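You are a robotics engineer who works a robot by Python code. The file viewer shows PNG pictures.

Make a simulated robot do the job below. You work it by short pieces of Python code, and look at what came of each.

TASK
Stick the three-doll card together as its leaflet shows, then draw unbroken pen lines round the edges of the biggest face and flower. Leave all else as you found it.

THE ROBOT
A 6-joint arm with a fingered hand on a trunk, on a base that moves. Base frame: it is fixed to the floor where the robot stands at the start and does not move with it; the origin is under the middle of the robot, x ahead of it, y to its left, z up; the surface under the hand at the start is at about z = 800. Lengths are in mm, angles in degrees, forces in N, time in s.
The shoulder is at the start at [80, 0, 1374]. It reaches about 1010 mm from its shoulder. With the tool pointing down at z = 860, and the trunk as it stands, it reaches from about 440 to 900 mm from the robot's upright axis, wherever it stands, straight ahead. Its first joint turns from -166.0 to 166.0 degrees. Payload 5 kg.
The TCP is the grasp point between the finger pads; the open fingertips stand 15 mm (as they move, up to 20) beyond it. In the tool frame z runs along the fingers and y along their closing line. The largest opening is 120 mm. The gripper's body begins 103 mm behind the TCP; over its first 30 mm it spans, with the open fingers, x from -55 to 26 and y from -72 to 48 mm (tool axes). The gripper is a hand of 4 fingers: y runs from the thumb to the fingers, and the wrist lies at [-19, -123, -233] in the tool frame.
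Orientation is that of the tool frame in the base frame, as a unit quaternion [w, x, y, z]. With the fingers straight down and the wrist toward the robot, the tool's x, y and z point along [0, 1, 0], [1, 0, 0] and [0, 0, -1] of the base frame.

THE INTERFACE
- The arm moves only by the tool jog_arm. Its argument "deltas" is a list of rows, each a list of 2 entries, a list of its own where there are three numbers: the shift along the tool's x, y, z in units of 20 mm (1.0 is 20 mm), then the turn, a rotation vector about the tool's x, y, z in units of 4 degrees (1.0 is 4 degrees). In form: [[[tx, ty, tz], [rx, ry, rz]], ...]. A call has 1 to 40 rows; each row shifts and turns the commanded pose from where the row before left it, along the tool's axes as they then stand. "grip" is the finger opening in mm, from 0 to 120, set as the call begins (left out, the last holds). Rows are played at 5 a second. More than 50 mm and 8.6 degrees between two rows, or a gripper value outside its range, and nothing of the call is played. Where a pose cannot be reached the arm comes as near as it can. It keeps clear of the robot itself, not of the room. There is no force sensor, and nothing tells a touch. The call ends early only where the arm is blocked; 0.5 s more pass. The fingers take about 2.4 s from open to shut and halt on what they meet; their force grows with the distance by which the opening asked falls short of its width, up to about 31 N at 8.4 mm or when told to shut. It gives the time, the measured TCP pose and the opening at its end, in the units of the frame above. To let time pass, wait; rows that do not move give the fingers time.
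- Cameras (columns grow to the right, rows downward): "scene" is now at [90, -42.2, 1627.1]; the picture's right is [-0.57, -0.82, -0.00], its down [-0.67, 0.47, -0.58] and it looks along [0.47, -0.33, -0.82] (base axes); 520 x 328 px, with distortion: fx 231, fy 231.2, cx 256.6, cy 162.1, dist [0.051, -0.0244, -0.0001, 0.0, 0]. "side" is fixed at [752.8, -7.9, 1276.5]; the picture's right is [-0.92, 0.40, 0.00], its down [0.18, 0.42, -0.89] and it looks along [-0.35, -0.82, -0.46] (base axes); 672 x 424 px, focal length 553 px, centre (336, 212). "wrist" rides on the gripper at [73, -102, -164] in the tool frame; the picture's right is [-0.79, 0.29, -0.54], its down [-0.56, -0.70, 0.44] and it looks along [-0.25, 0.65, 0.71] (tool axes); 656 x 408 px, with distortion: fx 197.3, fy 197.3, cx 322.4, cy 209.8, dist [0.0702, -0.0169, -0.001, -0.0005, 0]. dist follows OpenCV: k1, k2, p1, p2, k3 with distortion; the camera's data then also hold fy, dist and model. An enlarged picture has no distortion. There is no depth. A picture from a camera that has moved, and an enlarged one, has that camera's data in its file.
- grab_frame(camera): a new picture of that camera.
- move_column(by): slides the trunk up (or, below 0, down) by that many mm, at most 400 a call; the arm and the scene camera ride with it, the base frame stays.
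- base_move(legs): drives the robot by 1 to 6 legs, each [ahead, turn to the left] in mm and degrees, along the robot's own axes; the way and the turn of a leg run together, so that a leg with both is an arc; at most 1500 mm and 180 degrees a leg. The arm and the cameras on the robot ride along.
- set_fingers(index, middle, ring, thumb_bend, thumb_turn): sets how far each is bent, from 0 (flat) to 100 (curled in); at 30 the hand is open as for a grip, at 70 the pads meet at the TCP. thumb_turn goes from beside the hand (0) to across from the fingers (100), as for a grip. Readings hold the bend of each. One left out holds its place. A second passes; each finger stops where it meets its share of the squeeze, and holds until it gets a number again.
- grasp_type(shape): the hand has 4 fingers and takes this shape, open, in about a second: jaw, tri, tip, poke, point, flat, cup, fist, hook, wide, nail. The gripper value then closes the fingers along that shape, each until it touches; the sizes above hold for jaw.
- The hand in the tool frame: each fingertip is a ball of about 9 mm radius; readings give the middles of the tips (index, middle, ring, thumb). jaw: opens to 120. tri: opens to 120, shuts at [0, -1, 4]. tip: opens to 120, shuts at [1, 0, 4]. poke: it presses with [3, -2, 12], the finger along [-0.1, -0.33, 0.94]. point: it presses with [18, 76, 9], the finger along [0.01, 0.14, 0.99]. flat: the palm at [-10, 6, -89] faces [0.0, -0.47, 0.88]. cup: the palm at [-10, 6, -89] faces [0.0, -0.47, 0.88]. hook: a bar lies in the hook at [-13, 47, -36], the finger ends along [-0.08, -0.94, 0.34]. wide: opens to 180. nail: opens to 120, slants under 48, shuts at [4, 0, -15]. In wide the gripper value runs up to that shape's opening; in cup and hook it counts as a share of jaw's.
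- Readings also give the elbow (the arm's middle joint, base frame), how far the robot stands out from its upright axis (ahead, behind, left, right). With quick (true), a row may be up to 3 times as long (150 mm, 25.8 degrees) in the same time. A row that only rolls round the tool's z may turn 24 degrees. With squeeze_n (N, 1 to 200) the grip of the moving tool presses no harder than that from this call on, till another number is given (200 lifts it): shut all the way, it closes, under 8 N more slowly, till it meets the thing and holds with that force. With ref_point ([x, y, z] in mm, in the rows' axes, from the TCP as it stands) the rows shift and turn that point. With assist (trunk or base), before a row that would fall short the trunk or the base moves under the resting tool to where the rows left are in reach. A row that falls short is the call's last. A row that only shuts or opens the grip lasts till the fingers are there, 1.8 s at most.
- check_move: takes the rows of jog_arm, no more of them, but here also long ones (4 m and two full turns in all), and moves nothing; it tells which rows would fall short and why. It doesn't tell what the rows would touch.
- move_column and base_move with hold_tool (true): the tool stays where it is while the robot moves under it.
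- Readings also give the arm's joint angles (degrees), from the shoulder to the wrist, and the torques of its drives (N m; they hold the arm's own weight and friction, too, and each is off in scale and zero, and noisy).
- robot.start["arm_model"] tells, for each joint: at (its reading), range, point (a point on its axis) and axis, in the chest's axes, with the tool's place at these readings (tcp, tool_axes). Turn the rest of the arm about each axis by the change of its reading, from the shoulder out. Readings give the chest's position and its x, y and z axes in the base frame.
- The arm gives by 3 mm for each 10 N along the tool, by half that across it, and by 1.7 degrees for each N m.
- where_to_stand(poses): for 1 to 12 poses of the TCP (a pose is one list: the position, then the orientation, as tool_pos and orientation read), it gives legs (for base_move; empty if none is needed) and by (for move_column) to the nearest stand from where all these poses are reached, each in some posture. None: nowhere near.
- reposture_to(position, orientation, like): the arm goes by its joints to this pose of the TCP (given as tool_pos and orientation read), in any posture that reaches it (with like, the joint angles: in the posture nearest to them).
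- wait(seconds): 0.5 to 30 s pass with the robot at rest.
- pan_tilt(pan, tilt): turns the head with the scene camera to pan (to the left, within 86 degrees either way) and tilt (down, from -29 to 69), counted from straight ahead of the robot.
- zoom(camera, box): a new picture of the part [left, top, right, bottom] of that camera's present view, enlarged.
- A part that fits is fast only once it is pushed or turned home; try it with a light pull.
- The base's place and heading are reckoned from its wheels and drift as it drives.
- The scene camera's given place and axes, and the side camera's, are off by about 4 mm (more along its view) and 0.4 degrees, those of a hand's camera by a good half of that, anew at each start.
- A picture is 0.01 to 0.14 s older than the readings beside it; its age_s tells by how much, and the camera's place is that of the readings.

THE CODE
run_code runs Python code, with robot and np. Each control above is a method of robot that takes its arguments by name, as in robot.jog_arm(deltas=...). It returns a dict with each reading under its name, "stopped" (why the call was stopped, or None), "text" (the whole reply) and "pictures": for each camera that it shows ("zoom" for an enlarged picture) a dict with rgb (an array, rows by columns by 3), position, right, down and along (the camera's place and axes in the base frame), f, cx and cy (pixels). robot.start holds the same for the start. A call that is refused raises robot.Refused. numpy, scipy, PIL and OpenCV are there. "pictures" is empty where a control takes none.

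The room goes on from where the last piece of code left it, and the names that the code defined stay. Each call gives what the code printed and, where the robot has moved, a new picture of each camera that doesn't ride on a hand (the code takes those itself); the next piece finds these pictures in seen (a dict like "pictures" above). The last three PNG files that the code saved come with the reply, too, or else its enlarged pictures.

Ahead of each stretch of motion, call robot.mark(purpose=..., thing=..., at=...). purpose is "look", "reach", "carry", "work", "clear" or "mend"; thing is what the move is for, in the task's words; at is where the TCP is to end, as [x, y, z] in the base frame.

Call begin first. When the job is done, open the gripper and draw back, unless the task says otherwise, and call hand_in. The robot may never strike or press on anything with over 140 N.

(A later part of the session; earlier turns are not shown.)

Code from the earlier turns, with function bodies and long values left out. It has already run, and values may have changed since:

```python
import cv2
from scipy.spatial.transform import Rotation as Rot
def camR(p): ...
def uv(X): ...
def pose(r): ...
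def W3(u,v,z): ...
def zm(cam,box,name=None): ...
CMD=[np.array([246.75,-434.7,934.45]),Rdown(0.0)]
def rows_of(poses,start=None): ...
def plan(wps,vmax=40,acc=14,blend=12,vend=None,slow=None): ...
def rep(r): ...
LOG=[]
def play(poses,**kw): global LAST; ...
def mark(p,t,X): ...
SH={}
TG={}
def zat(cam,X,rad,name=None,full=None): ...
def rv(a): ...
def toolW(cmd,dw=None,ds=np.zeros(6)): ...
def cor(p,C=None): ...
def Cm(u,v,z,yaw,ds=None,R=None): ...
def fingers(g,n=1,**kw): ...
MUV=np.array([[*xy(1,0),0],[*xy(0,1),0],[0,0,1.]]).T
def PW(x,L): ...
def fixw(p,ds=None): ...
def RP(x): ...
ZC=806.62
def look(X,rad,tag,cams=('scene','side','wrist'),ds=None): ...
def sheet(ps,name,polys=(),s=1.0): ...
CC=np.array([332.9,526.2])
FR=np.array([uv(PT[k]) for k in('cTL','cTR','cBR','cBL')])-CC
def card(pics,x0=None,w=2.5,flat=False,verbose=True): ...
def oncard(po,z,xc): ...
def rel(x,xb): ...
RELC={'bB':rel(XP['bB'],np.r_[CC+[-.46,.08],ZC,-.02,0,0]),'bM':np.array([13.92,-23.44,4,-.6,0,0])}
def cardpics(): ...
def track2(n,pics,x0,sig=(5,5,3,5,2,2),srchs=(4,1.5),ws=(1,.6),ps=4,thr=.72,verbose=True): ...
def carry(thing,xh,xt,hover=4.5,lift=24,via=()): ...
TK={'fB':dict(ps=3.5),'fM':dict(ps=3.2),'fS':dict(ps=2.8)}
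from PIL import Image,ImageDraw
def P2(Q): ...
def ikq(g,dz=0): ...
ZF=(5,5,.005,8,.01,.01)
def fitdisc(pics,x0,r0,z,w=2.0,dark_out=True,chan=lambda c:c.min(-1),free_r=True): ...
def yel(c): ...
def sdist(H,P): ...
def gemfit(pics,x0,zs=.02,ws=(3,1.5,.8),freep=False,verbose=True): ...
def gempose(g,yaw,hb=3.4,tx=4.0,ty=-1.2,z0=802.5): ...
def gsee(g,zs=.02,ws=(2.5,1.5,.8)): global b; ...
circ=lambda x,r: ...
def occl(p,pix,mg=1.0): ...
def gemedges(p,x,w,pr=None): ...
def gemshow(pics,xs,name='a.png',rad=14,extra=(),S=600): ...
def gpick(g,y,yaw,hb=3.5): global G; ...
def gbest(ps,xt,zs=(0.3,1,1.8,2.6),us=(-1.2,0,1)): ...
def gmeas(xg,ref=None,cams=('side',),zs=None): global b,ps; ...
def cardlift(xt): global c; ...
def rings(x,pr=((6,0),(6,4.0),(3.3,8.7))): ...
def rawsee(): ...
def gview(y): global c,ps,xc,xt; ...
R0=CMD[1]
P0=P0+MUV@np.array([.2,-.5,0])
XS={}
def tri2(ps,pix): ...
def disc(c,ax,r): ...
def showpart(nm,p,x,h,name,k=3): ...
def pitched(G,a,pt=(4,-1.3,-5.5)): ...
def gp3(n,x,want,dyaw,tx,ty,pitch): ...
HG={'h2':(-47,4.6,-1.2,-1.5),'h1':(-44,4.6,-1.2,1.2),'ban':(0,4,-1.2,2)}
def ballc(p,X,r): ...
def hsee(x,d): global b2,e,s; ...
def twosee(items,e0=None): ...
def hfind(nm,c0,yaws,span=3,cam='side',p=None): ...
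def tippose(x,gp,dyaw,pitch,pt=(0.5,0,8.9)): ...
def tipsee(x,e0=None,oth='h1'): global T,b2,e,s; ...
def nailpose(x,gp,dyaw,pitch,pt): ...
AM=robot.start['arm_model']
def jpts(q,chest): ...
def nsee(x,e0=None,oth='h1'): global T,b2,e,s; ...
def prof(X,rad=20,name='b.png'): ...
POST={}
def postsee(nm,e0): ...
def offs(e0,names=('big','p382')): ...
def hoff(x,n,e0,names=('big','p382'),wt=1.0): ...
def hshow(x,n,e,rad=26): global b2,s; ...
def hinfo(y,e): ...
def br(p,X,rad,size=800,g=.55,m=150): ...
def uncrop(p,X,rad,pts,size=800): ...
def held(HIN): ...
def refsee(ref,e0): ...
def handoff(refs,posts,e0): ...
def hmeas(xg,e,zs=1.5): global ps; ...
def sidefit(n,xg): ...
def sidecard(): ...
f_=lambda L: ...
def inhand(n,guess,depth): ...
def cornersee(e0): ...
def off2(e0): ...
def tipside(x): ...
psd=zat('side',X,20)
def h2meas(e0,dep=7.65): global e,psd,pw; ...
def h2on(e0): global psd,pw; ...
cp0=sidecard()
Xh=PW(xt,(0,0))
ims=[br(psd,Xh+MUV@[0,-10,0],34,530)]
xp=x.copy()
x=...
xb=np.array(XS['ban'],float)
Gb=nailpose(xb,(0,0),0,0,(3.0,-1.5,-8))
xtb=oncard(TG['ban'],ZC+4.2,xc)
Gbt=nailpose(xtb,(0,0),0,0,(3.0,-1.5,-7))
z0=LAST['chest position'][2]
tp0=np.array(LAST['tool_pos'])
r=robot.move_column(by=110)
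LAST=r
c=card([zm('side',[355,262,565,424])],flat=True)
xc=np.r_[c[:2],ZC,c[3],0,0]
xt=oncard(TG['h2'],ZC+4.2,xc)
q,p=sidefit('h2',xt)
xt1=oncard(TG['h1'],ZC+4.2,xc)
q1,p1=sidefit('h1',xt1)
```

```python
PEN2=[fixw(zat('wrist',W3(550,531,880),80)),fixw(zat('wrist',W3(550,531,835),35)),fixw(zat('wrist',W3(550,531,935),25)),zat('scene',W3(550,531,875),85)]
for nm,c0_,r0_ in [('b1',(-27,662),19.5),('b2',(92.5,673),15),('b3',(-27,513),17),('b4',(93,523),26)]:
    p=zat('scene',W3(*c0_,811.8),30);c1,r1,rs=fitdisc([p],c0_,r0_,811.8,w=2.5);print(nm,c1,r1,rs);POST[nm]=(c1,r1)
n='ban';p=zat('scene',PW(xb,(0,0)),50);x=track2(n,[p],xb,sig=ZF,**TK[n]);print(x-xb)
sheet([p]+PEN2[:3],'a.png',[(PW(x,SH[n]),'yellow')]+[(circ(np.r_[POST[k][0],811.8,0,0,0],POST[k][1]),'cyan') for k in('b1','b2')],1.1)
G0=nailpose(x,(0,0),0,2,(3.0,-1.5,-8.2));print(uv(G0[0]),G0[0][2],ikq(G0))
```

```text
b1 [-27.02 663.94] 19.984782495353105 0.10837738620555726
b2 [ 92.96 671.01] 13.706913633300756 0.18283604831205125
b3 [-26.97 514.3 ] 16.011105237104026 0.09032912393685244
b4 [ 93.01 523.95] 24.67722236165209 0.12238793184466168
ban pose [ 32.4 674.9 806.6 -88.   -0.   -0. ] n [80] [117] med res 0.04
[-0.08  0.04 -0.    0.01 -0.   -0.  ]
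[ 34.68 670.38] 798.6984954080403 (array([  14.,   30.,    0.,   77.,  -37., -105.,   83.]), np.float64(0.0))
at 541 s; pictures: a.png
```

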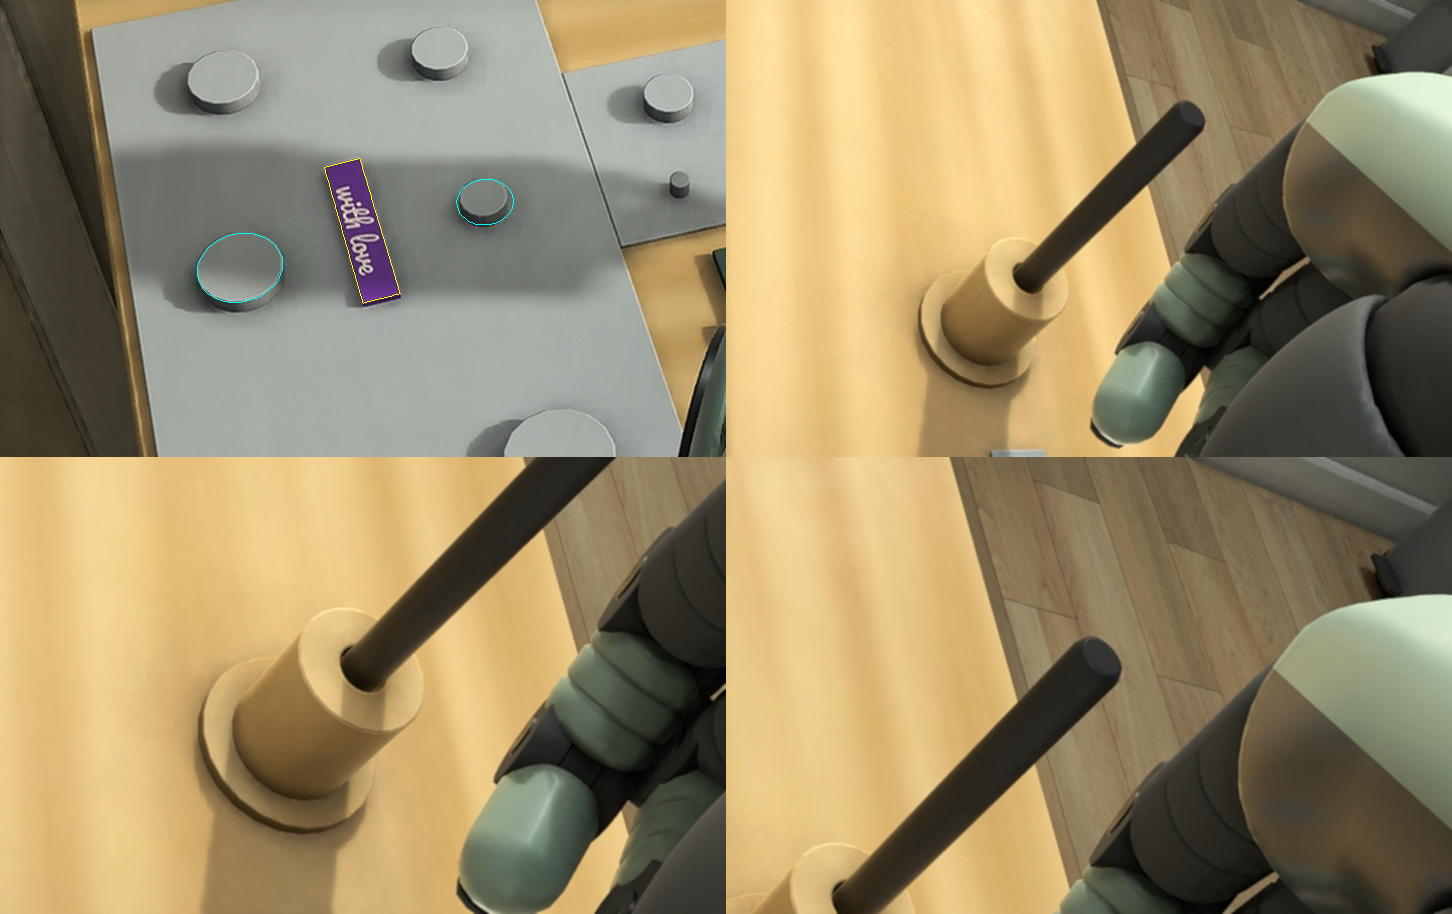

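```python
p=zat('scene',W3(93,674,811.8),30);c1,r1,rs=fitdisc([p],(93,674),11,811.8,w=1.5);print(c1,r1,rs);POST['b2']=(c1,r1)
XS['ban']=x.copy();G=(G0[0]-MUV@np.array([0,0,.5]),G0[1]);mark('reach','banner',G[0])
pl=plan([(G[0]+[0,0,38],G[1]),(G[0]+[0,0,8],G[1])],vmax=44,acc=13,blend=12,slow=(5,4));pl.append(pl[-1])
c=robot.check_move(deltas=rows_of(pl));print(c['text'][:100]);assert 'every row is in reach' in c['text']
r=play(pl,grip=23.5);print(r['joint angles'],r['joint torques'])
def bsee(e0,posts=('b1','b2','b3','b4')):
    A=[];B=[];W=[]
    for k in posts:
        d,sh,_=postsee(k,e0);A+=[[1,0,d[0]],[0,1,d[1]]];B+=list(-sh);W+=[1,1]
    p=fixw(zat('wrist',PW(x,(0,0)),48));d=MUV.T@(PW(x,(0,0))-cor(p)['position']);d=d/-d[2]
    y=x.copy();y[:2]-=e0[:2]+d[:2]*e0[2];y=track2(n,[p],y,sig=ZF,**TK[n]);print('ban apparent',(y-x)[:4],'ray',d)
    A+=[[1,0,d[0]],[0,1,d[1]]];B+=list((x-y)[:2]);W+=[3,3];A,B,W=map(np.array,(A,B,W))
    e=np.linalg.lstsq(A*W[:,None],B*W,rcond=None)[0];print('e',e,A@e-B)
    T=toolW(CMD);t=T[1].T@(PW(x,(0,0))-T[0]-MUV@e);print('banner in tool',t);return e,t
def bshow(x,e,rad=40):
    T=toolW(CMD);s=zat('scene',PW(x,(0,0))+[0,0,3],rad);b2=fixw(zat('wrist',PW(x,(0,0))+[0,0,3],rad),np.r_[MUV@e,0,0,0]);tp=np.array(LAST['fingertips'])
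    sheet([s,b2],'a.png',[(ballc(s,T[0]+MUV@e+T[1]@tp[i],9),'cyan') for i in(0,3)]+[(PW(x,SH[n]),'yellow')],1.3);return s,b2
e,t=bsee(np.array([0,0,0.]),('b2',));bshow(x,e)
Image.fromarray(robot.grab_frame(camera='wrist')['pictures']['wrist']['rgb']).resize((1312,816),Image.LANCZOS).save('b.png')
```

```text
[ 92.92 673.7 ] 11.31087106301305 0.1088840243496243
every row is in reach
fingertips at the last pose, as now bent (base frame): [[618.0, -274.0, 819.0]
t 544.3 stop None uvz [ 36.43 668.4 ] 802.6 yaw -87.38 err uvz [ 1.75 -1.97] -3.6 rot [-0.3  -0.19  0.48] gap 23.5 tips [4.2, 21.4, -14.6] [2.7, -21.1, -17.1] chest 1308.5 j6 -105.6
[14.0, 29.5, 0.0, 78.1, -36.8, -105.6, 81.9] [0.49, 29.15, -0.46, 10.35, -1.66, 0.15, 0.05]
b2 apparent [ 2.38 -1.14] 0.54 ray [ 0.99 -0.42 -1.  ]
ban pose [ 32.01 677.23 806.6  -88.27  -0.     0.  ] n [56] [119] med res 0.04
ban apparent [-0.39  2.33  0.   -0.28] ray [ 0.6 -0.4 -1. ]
e [ 4.89 -4.98 -7.48] [-0.15 -2.99  0.02  0.33]
banner in tool [ 8.13 -6.23 -8.01]
at 544 s; pictures: scene, side, a.png, b.png
```

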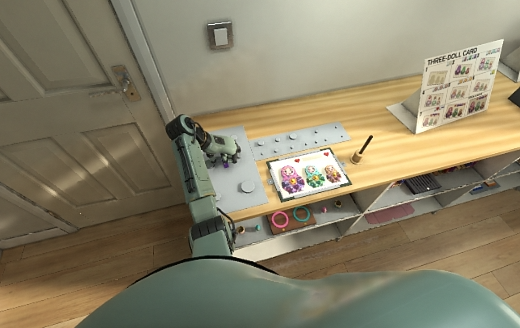

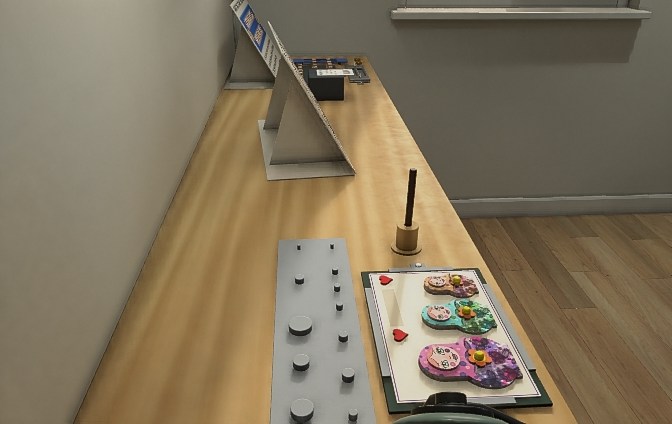

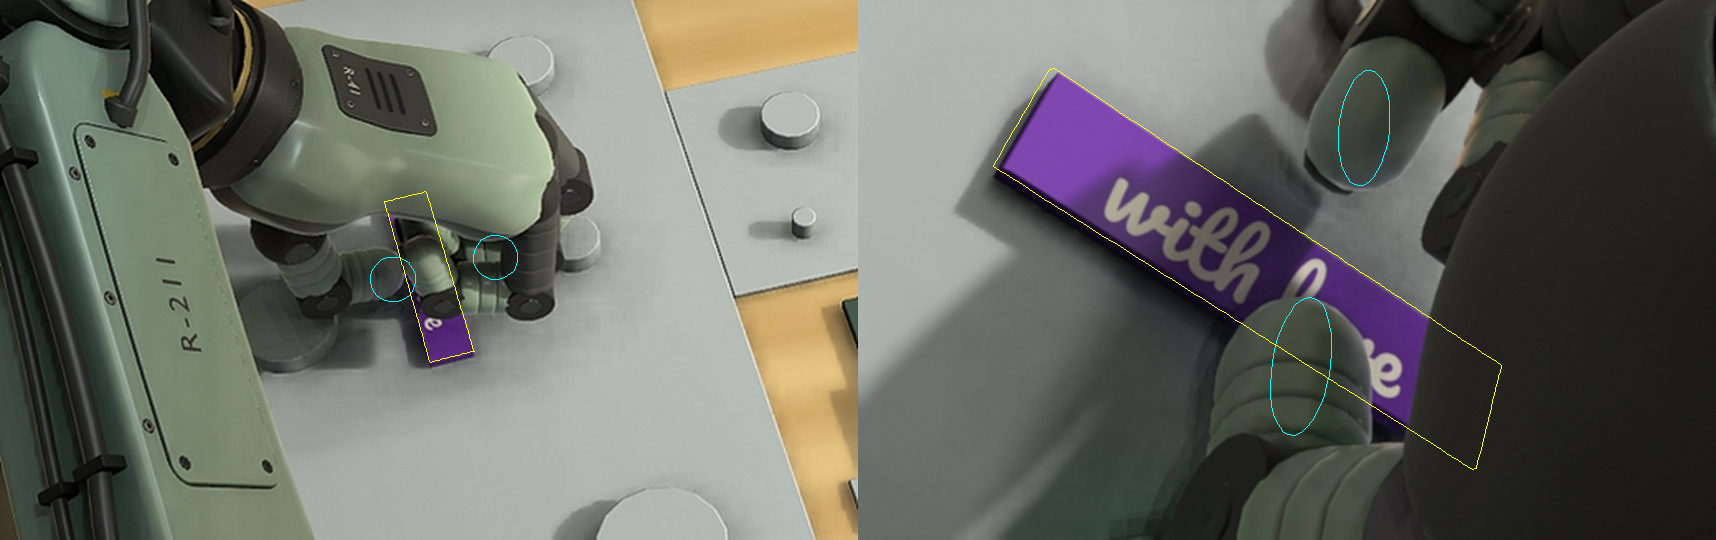

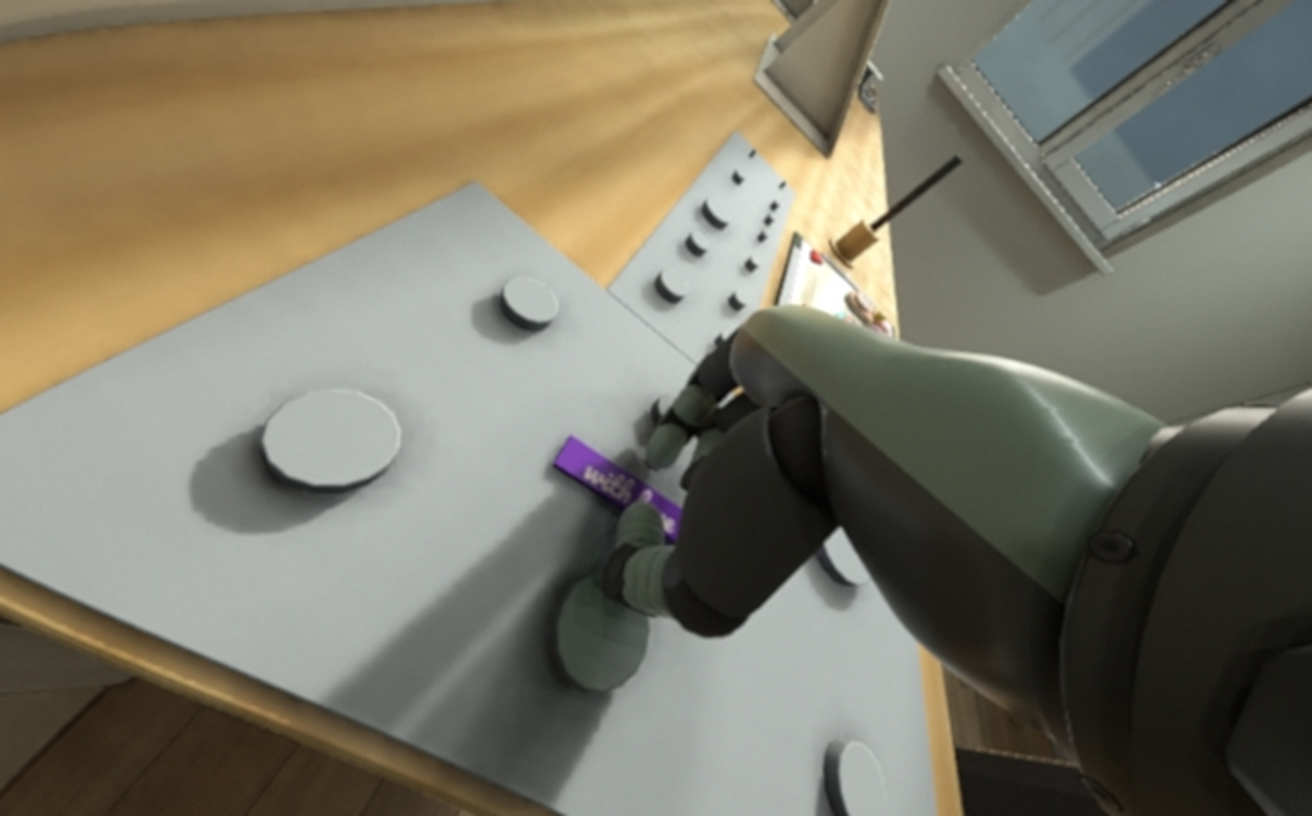

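```python
fw=robot.grab_frame(camera='wrist')['pictures']['wrist'];fw['cam']='wrist'
def wpix(px,py,z):
    c=cor(fixw(dict(fw)));xn=cv2.undistortPoints(np.array([[[px,py]]],float),np.array([[fw['f'],0,fw['cx']],[0,fw['f'],fw['cy']],[0,0,1]]),np.array(fw['dist']))[0,0]
    d=camR(c).T@np.r_[xn,1];return uv(c['position']+d*(z-c['position'][2])/d[2])
import cv2
far=[]
for (px,py),r0_ in [((166,219),18),((265,150),16)]:
    c_=wpix(px,py,811.8);X=W3(*c_,811.8);p=fixw(zat('wrist',X,30));c1,r1,rs=fitdisc([p],c_,r0_,811.8,w=3);d=MUV.T@(X-cor(p)['position']);print(c_,c1,r1,rs,d/-d[2]);far.append((c1,r1))
for k in('b1','b3'):postsee(k,np.array([.4,-2.3,0]))
p=zat('scene',W3(*far[1][0],811.8),30);print(fitdisc([p],far[1][0]-[0,2],far[1][1],811.8,w=2))
print({k:np.round(v[:2],1) for k,v in XS.items()})
```

```text
[-19.24 788.45] [-17.46 787.82] 17.640612781713138 0.09113013455572982 [ 0.3   0.29 -1.  ]
[ 90.75 777.11] [ 92.52 776.89] 14.275567360056158 0.06860258931249597 [ 0.98  0.22 -1.  ]
b1 apparent [-1.23  3.52] 0.27 ray [ 0.25 -0.48 -1.  ]
b3 apparent [-1.75 -0.05] 0.19 ray [ 0.25 -1.4  -1.  ]
(array([ 92.87, 773.93]), np.float64(14.261629715836028), np.float64(0.13921800949427432))
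{'h1': array([416.1, 698.1]), 'h2': array([492.7, 734.6]), 'ban': array([ 32.4, 674.9])}
at 544 s; pictures: 2772_zoom.png, 2774_zoom.png, 2776_zoom.png
```

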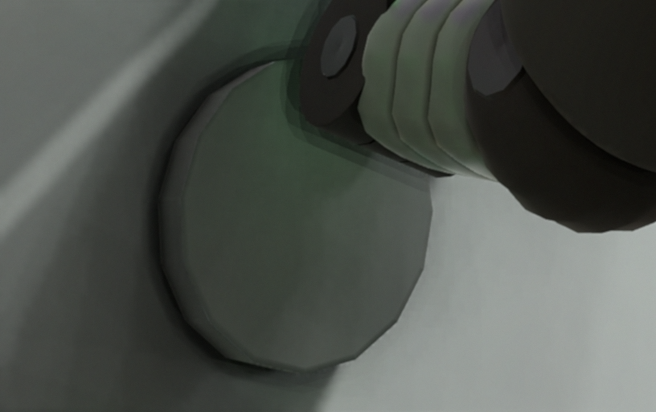

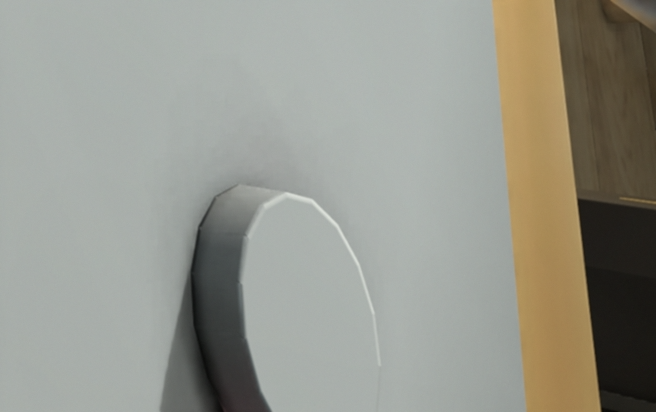

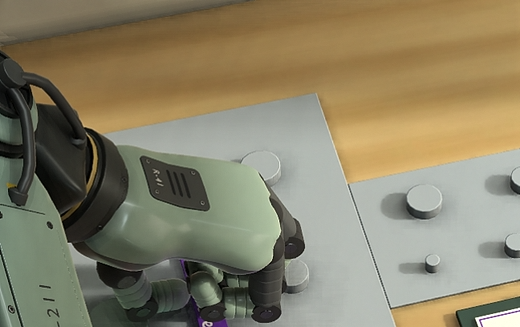

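```python
POST['b5']=(np.array([92.87,773.93]),14.27)
e=np.array([1.0,-2.7,-1.0]);G0=nailpose(x,(0,0),-.3,2,(3.0,-1.5,-8.2));G=(G0[0]-MUV@e,G0[1])
pl=plan([(G[0]+[0,0,4],G[1]),G],vmax=3,acc=3,blend=1.5);r=play(pl+[pl[-1]]);print(r['joint torques'])
e,t=bsee(e,('b5',));s,b2=bshow(x,e,24)
```

```text
t 545.4 stop None uvz [ 34.4  672.67] 799.3 yaw -88.08 err uvz [ 0.74 -0.39] -0.4 rot [-0.06 -0.1   0.09] gap 23.6 tips [4.2, 21.4, -14.6] [2.7, -21.1, -17.1] chest 1308.8 j6 -105.0
[0.77, 28.8, -0.66, 8.47, -1.23, 0.08, 0.0]
b5 apparent [-1.76  2.49] 0.08 ray [ 1.04  0.19 -1.  ]
ban pose [ 31.72 677.48 806.6  -87.99  -0.     0.  ] n [56] [112] med res 0.07
ban apparent [-0.68  2.58 -0.    0.01] ray [ 0.63 -0.43 -1.  ]
e [ 0.19 -2.24  0.89] [-0.64  0.42  0.07 -0.05]
banner in tool [ 2.51 -0.65 -6.34]
at 545 s; pictures: scene, side, a.png
```

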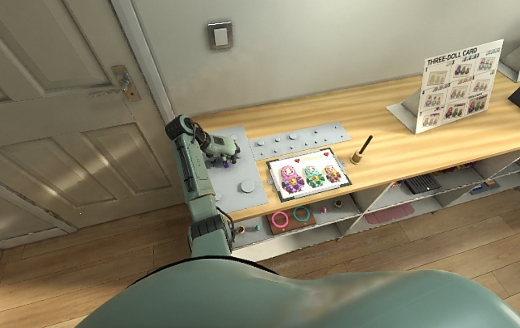

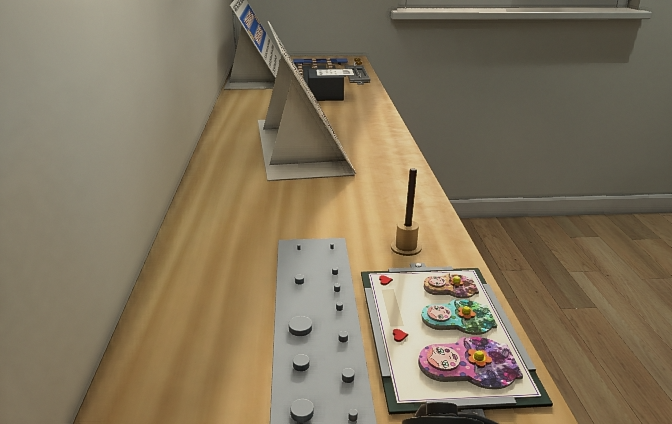

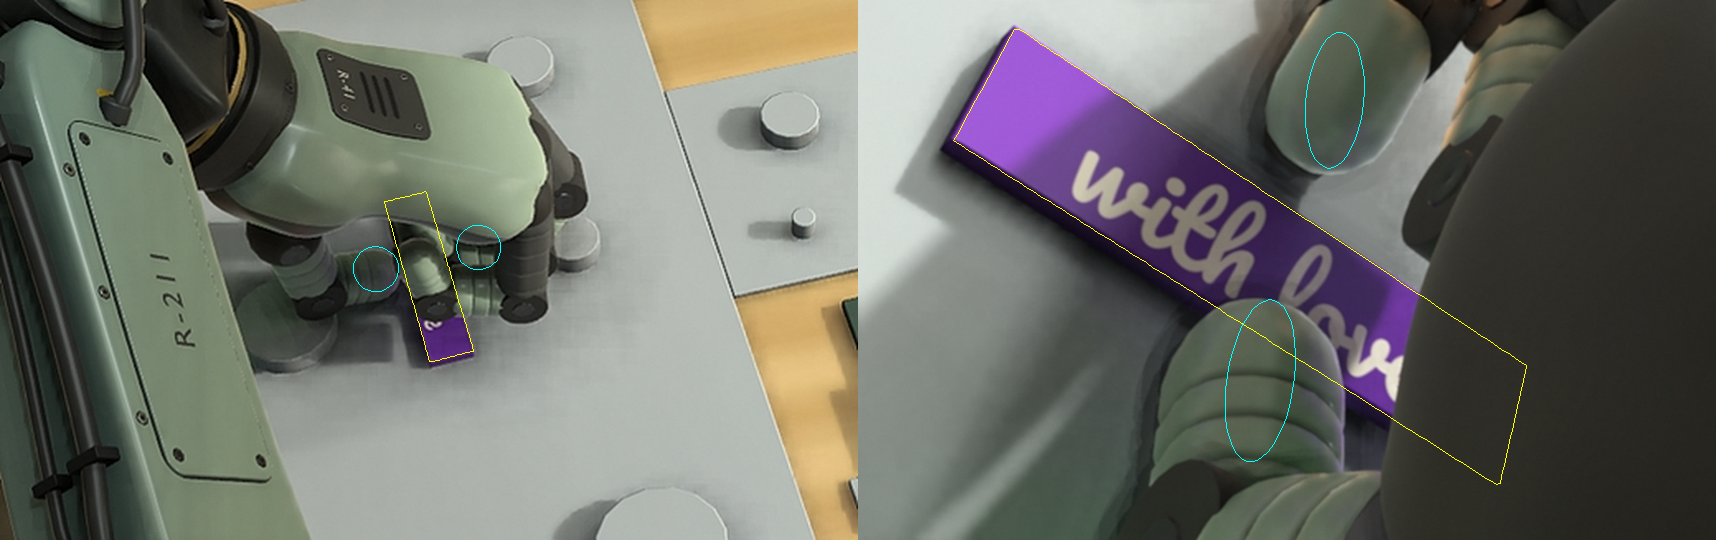

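```python
pw=fixw(zat('wrist',PW(x,(-8,0)),40));T=toolW(CMD)
for sg in [(5,5,3,5,.001,.001),(5,5,3,5,.5,.5)]:
    y=track2(n,[pw],x+[-.68,2.58,0,0,0,0],sig=sg,**TK[n]);print('in tool',T[1].T@(PW(y,(0,0))-T[0]))
Xk=W3(-8,673,813);s=zat('scene',Xk,25);pw2=fixw(zat('wrist',Xk,25),np.r_[MUV@e,0,0,0]);Xi=W3(48,675,804);pw3=fixw(zat('wrist',Xi,14),np.r_[MUV@e,0,0,0])
Image.fromarray(np.hstack([br(s,Xk,30,600,.5,130),br(pw2,Xk,30,600,.5,100),br(pw3,Xi,18,600,.6,140)])).save('a.png')
```

```text
ban pose [ 32.38 677.1  805.62 -87.98  -0.    -0.  ] n [55] [112] med res 0.06
in tool [ 2.46 -0.48 -6.26]
ban pose [ 31.96 677.35 806.34 -88.07  -0.21   1.04] n [57] [111] med res 0.05
in tool [ 2.73 -0.91 -6.96]
at 545 s; pictures: a.png
```

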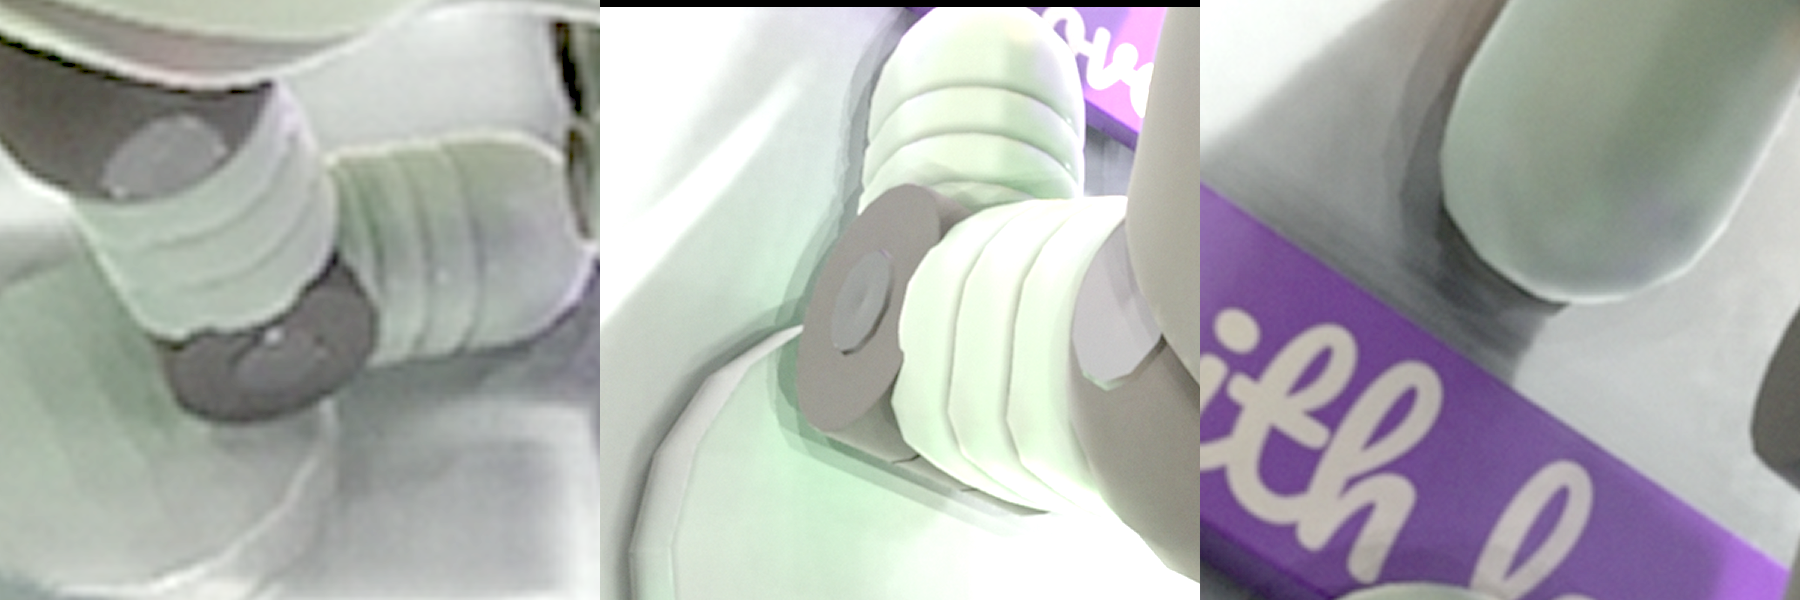

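```python
d=CMD[1]@np.array([-.4,.6,0]);P=CMD[0]+d-[0,0,1.7]
r=play([((CMD[0]+P)/2,CMD[1]),(P,CMD[1]),(P,CMD[1])]);print(r['joint torques'])
e,t=bsee(e,('b5',));s,b2=bshow(x,e,24)
pw=fixw(zat('wrist',PW(x,(-8,0)),40));T=toolW(CMD)
for sg in [(5,5,3,5,.001,.001),(5,5,3,5,.5,.5)]:
    y=track2(n,[pw],x+[-.68,2.58,0,0,0,0],sig=sg,**TK[n]);print('in tool',T[1].T@(PW(y,(0,0))-T[0]))
```

```text
t 546.1 stop None uvz [ 34.18 672.7 ] 799.3 yaw -87.83 err uvz [-0.09  0.01] 1.32 rot [-0.09 -0.33  0.33] gap 23.0 tips [3.4, 21.2, -14.3] [3.2, -21.2, -17.1] chest 1308.8 j6 -104.9
[0.41, 23.82, -0.56, 7.69, -0.7, -0.31, -0.27]
b5 apparent [-2.97  1.68] 0.08 ray [ 1.05  0.19 -1.  ]
ban pose [ 31.37 677.68 806.6  -87.84  -0.     0.  ] n [58] [111] med res 0.11
ban apparent [-1.03  2.77 -0.    0.16] ray [ 0.63 -0.44 -1.  ]
e [-0.55 -1.68  2.63] [-0.76  0.5   0.08 -0.06]
banner in tool [ 2.33 -0.52 -6.32]
ban pose [ 32.92 676.77 804.16 -87.94  -0.    -0.  ] n [58] [110] med res 0.06
in tool [ 2.52 -0.55 -6.51]
ban pose [ 32.47 677.06 804.94 -87.98  -0.17   1.23] n [58] [110] med res 0.06
in tool [ 2.82 -1.01 -7.28]
at 546 s; pictures: scene, side, a.png
```

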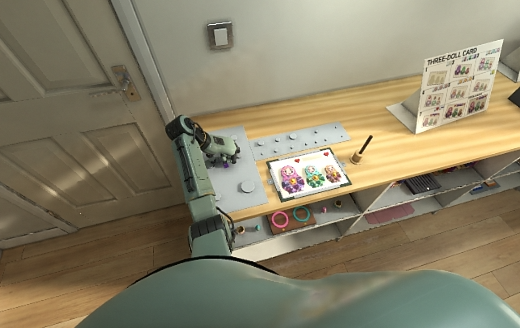

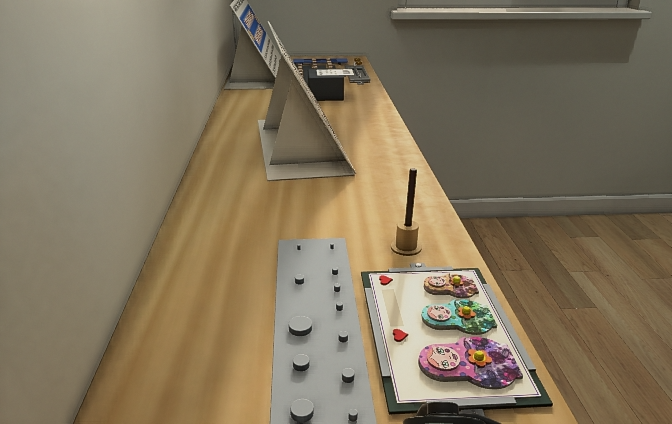

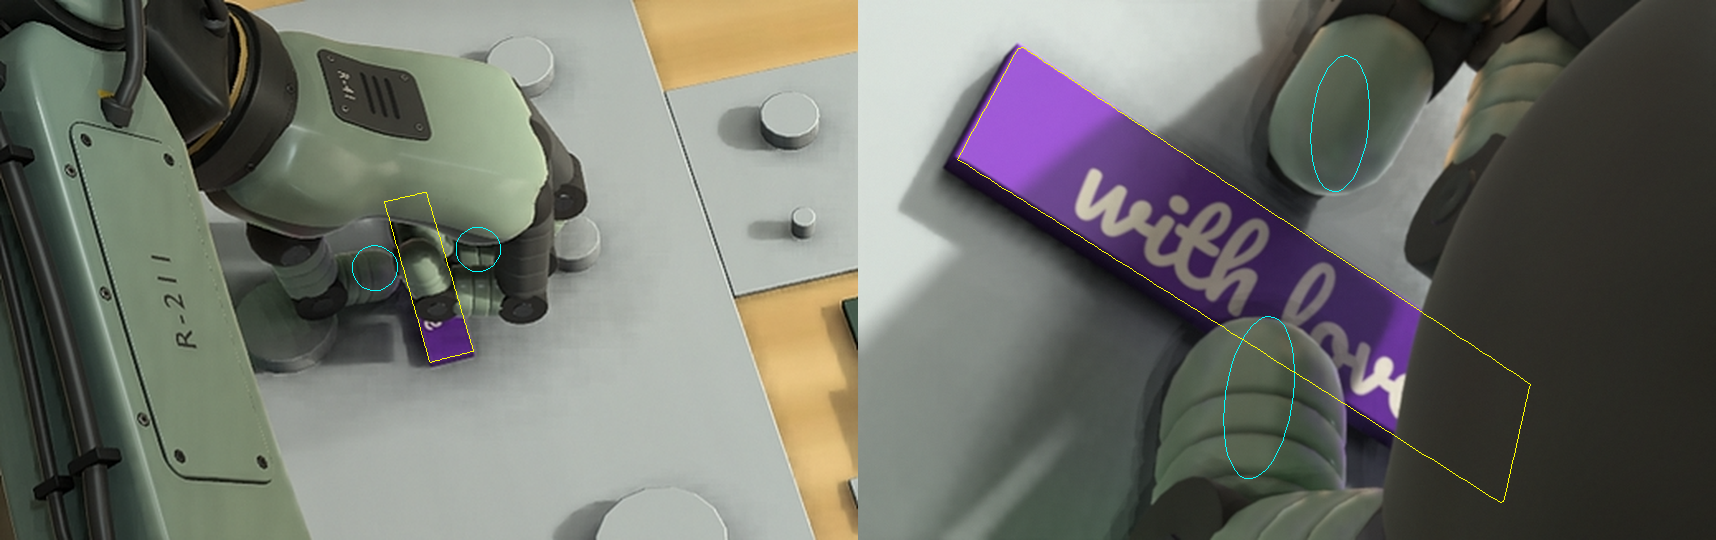

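```python
def jac_force(P):
    qq=np.array(LAST['joint angles']);ch=np.array(LAST['chest position']);Tm=np.eye(4);Tm[:3,3]=ch;J=[]
    for i in range(7):
        p_=np.array(AM['point'][i]);ax=np.array(AM['axis'][i],float)
        if np.linalg.norm(ax)<.5:J.append(np.zeros(3));continue
        a=Tm[:3,:3]@ax;o=Tm[:3,:3]@p_+Tm[:3,3];J.append(np.cross(a,P-o)/1000)
        R_=rv(ax*(qq[i]-AM['at'][i]));M=np.eye(4);M[:3,:3]=R_;M[:3,3]=p_-R_@p_;Tm=Tm@M
    return np.array(J)
dt=np.array(LOG[-1][2]['joint torques'])-np.array(LOG[-3][2]['joint torques']);print('dtau',dt)
Pm,Rm_=pose(LAST)
for nm,l in [('index nail',(3,16,-4.4)),('thumb nail',(3,-17,-4.4)),('knuckle',(-5,-45,-13))]:
    J=jac_force(Pm+Rm_@np.array(l));W=np.array([1/.4,1/1.2,0,1/.6,1/.12,1/.08,1/.08])
    F,res,_,_=np.linalg.lstsq(-J*W[:,None],dt*W,rcond=None);print(nm,'F uvz',uv(F).round(1),F[2].round(1),'chi2',res,'vertical only',(-J[:,2]*9).round(2))
```

```text
dtau [-0.08 -5.33 -0.1  -2.66  0.96 -0.46 -0.32]
index nail F uvz [0.2 0.8] 7.6 chi2 [6.18] vertical only [-0.   -5.33 -0.   -3.19  1.15 -0.33 -0.12]
thumb nail F uvz [0.6 0.9] 8.2 chi2 [4.5] vertical only [-0.   -5.34 -0.   -3.21  0.87 -0.29 -0.13]
knuckle F uvz [1.1 1.3] 8.6 chi2 [6.98] vertical only [-0.   -5.28 -0.   -3.15  0.62 -0.21 -0.09]
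at 546 s; pictures: none, as the robot has not moved
```

```python
r=play([(CMD[0]+[0,0,1.4],CMD[1])]);r=fingers(0,1,squeeze_n=3);print(r['joint torques'],r['bend'])
def btool():
    pw=fixw(zat('wrist',PW(x,(-8,0)),40));T=toolW(CMD)
    y=track2(n,[pw],x+[-.7,2.5,0,0,0,0],sig=(5,5,3,5,1.5,1.5),**TK[n]);print('in tool',T[1].T@(PW(y,(0,0))-T[0]));return y,pw
y,pw=btool();s=zat('scene',PW(x,(0,0)),40);ys=track2(n,[s],x,sig=ZF,srchs=(),ws=(2,1.2,.8));print('scene',ys-x)
sheet([s,pw],'a.png',[],1.3)
```

```text
t 546.5 stop None uvz [ 34.24 672.83] 799.3 yaw -87.94 err uvz [-0.03  0.14] -0.08 rot [-0.09 -0.33  0.22] gap 22.9 tips [3.4, 21.2, -14.3] [3.2, -21.2, -17.1] chest 1308.7 j6 -105.0
t 547.2 stop None uvz [ 35.12 671.55] 798.1 yaw -87.94 err uvz [ 0.84 -1.14] -1.28 rot [-0.08 -0.22  0.22] gap 13.2 tips [5.0, 14.3, -13.4] [3.6, -17.9, -16.7] chest 1308.7 j6 -105.1
[-0.55, 27.53, -0.01, 8.5, -0.8, 0.15, 0.04] [74.0, 93.0, 95.0, 48.0, 100.0]
ban pose [ 32.59 677.73 806.03 -87.53  -0.58   0.72] n [50] [106] med res 0.05
in tool [ 3.48 -0.87 -6.97]
ban pose [ 31.84 674.06 806.6  -86.4   -0.    -0.  ] n [] [35] med res 0.06
scene [-0.57 -0.84 -0.    1.6   0.    0.  ]
at 547 s; pictures: scene, side, a.png
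```

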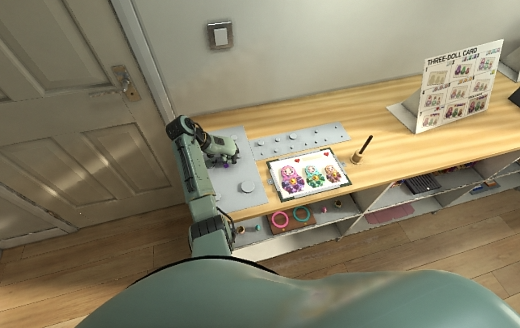

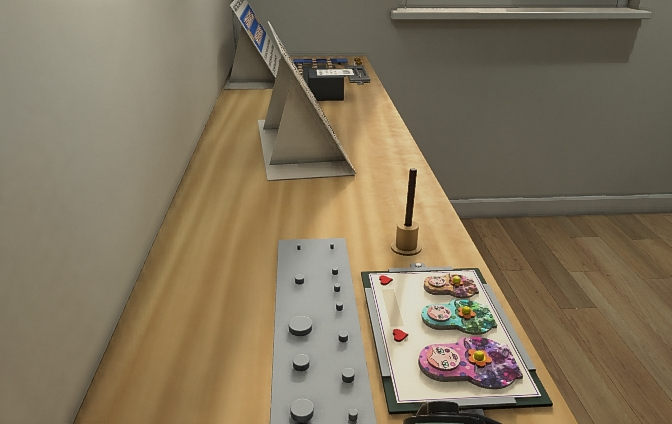

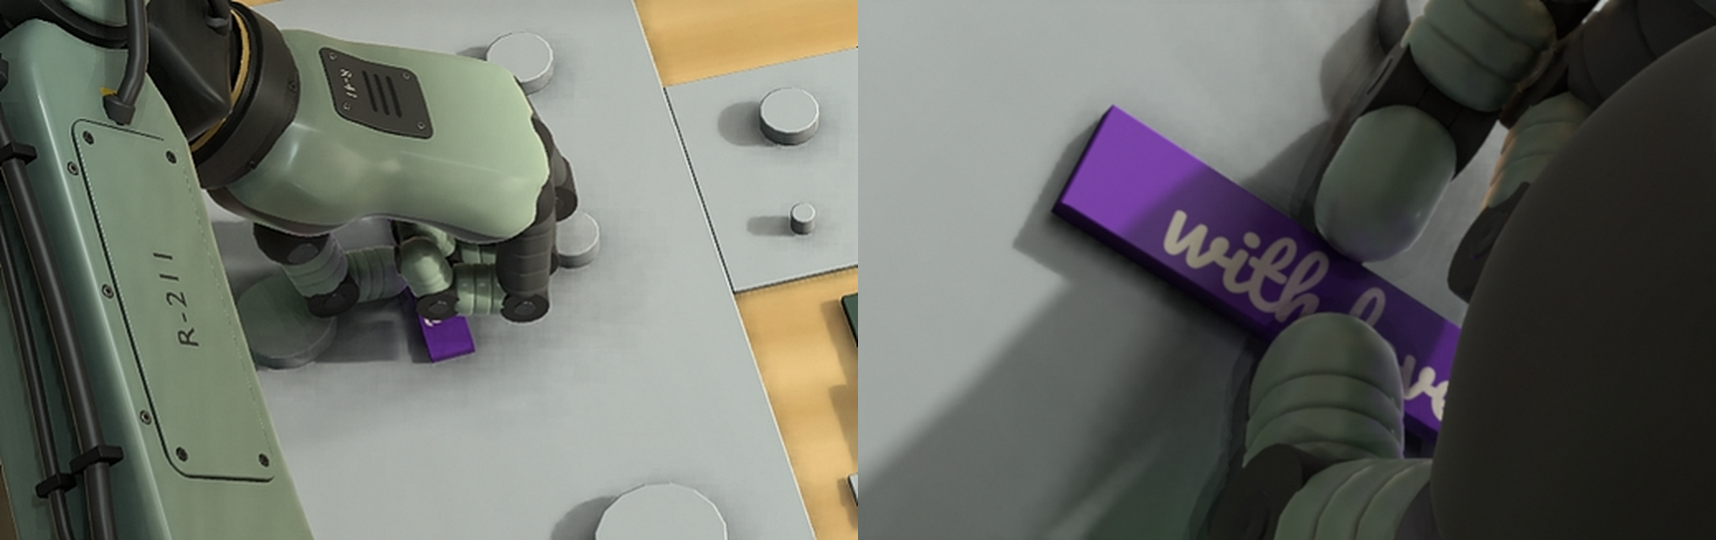

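```python
Pg=CMD[0].copy();mark('carry','banner',Pg+[0,0,25]);T=toolW(CMD);HIN=(T[1].T@(MUV@y[:3]-T[0]),T[1].T@RP(y))
def bhand(HIN,show=False):
    T=toolW(CMD);P=T[0]+T[1]@HIN[0];Rl=MUV.T@T[1]@HIN[1];yw=np.degrees(np.arctan2(Rl[1,0],Rl[0,0]));tl=np.degrees(Rot.from_matrix(Rl@rv([0,0,-yw])).as_rotvec())
    g=np.array([*uv(P),P[2],yw,tl[0],tl[1]]);pw=fixw(zat('wrist',PW(g,(-8,0)),40))
    y=track2(n,[pw],g,sig=(5,5,3,5,3,3),**TK[n]);H=(T[1].T@(MUV@y[:3]-T[0]),T[1].T@RP(y));print('   in tool',H[0]);return y,H,pw
for dd in((.6,1.2,1.7,2.2,2.7,2.7),(3.4,4.2,5.2,5.2)):
    r=play([(Pg+[0,0,d],CMD[1]) for d in dd]);print(r['joint torques'])
    y,HIN,pw=bhand(HIN)
    if r['finger_gap']<9:break
sheet([zat('scene',PW(x,(0,0)),40),pw],'a.png',[(PW(y,SH[n]),'yellow')],1.3)
```

```text
t 548.6 stop None uvz [ 33.94 671.88] 800.3 yaw -88.07 err uvz [-0.33 -0.81] -1.78 rot [-0.19 -0.2   0.09] gap 10.7 tips [5.0, 12.5, -14.5] [1.4, -18.8, -16.5] chest 1308.7 j6 -105.3
[1.35, 28.61, 0.28, 9.83, -1.64, 0.1, -0.02]
ban pose [ 30.74 677.41 807.87 -85.23  -0.55  -2.77] n [49] [105] med res 0.06
   in tool [ 3.22 -2.71 -6.05]
t 549.5 stop None uvz [ 33.66 671.46] 802.7 yaw -88.07 err uvz [-0.61 -1.23] -1.88 rot [-0.19 -0.2   0.09] gap 11.3 tips [5.0, 12.5, -14.5] [3.1, -18.0, -17.0] chest 1308.7 j6 -105.8
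[0.92, 30.42, 0.05, 10.2, -1.53, 0.04, -0.03]
ban pose [ 31.39 677.54 810.45 -88.01  -1.01  -0.78] n [45] [108] med res 0.07
   in tool [ 3.32 -2.07 -6.15]
at 550 s; pictures: scene, side, a.png
```

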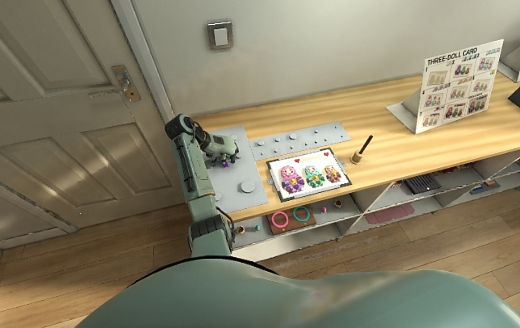

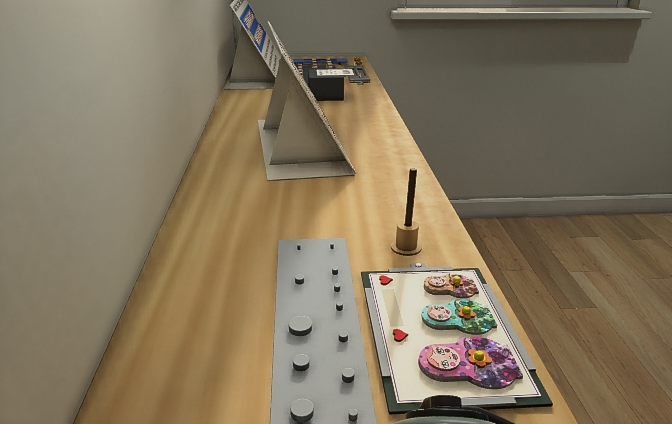

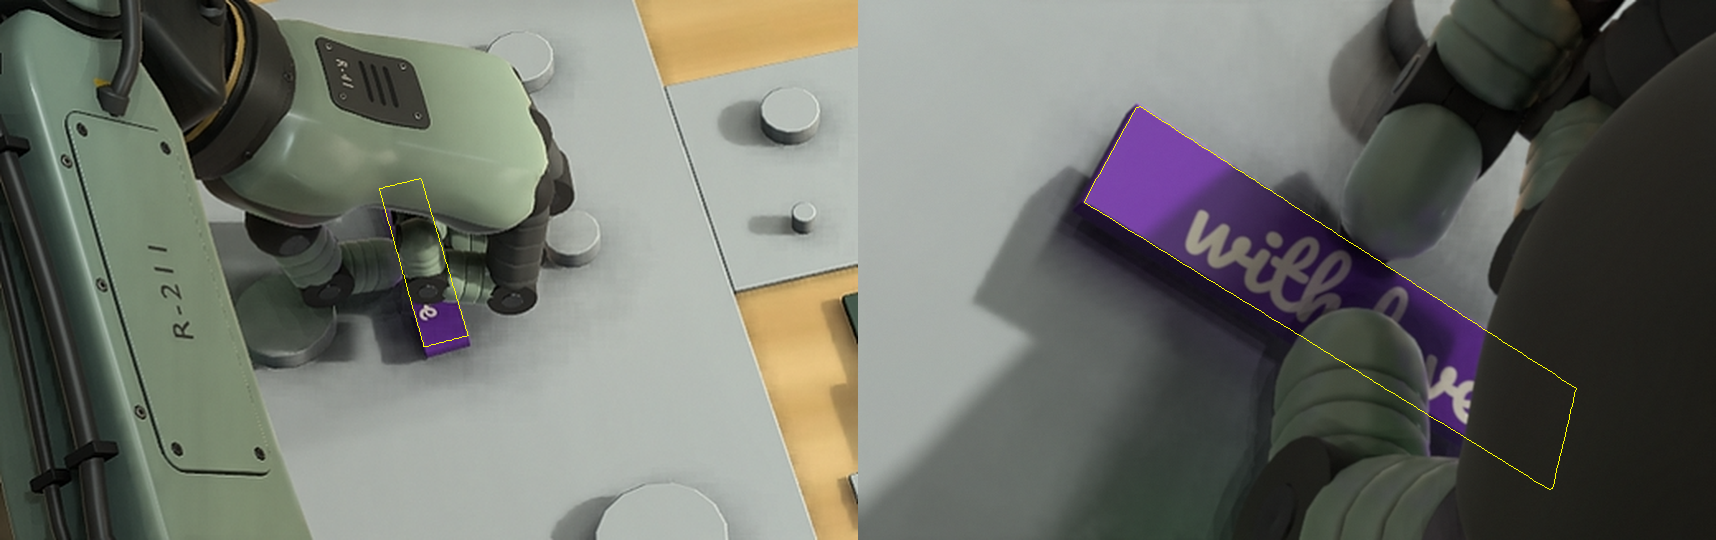

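```python
c=card(cardpics(),flat=True);xc=np.r_[c[:2],ZC,c[3],0,0];xt=oncard(TG['ban'],ZC+4.2,xc);print(xt)
r=carry('banner',y.copy(),xt,hover=5.5,lift=27);print(r['joint angles'],r['joint torques'])
y,HIN,pw=bhand(HIN);ps=look(PW(y,(0,0)),48,'h',('scene','side'))
x=track2(n,ps,y+[1,0,0,0,0,0],sig=(5,5,3,5,3,3),**TK[n]);print('off',x-xt,'wrist-only off',y-xt)
sheet(ps+[pw],'a.png',[(PW(x,SH[n]),'yellow'),(PW(xt-[0,0,4.2,0,0,0],SH[n]),'cyan')],1.2)
```

```text
card d [-0.63 -0.37 -0.01  0.01 -0.    0.  ] n [338, 402] res 0.09
[377.29 585.66 810.82  -0.08   0.     0.  ]
t 554.2 stop None uvz [381.45 588.13] 809.6 yaw -0.09 err uvz [0.9  1.48] -1.66 rot [-0.46 -0.06  0.17] gap 11.4 tips [5.0, 12.5, -14.5] [3.1, -18.0, -17.0] chest 1308.7 j6 -82.1
[66.2, 31.4, 0.0, 76.1, 24.7, -82.1, -44.9] [0.82, 31.65, -0.37, 11.08, 1.36, 0.54, -0.02]
ban pose [375.86 585.64 816.1   -0.39   0.78  -1.66] n [52] [108] med res 0.04
   in tool [ 3.58 -2.08 -6.23]
ban pose [376.22 585.25 818.49   0.08   0.91  -1.74] n [37, 72] [81, 87] med res 0.11
off [-1.07 -0.41  7.67  0.16  0.91 -1.74] wrist-only off [-1.43 -0.01  5.28 -0.31  0.78 -1.66]
at 554 s; pictures: scene, side, a.png
```

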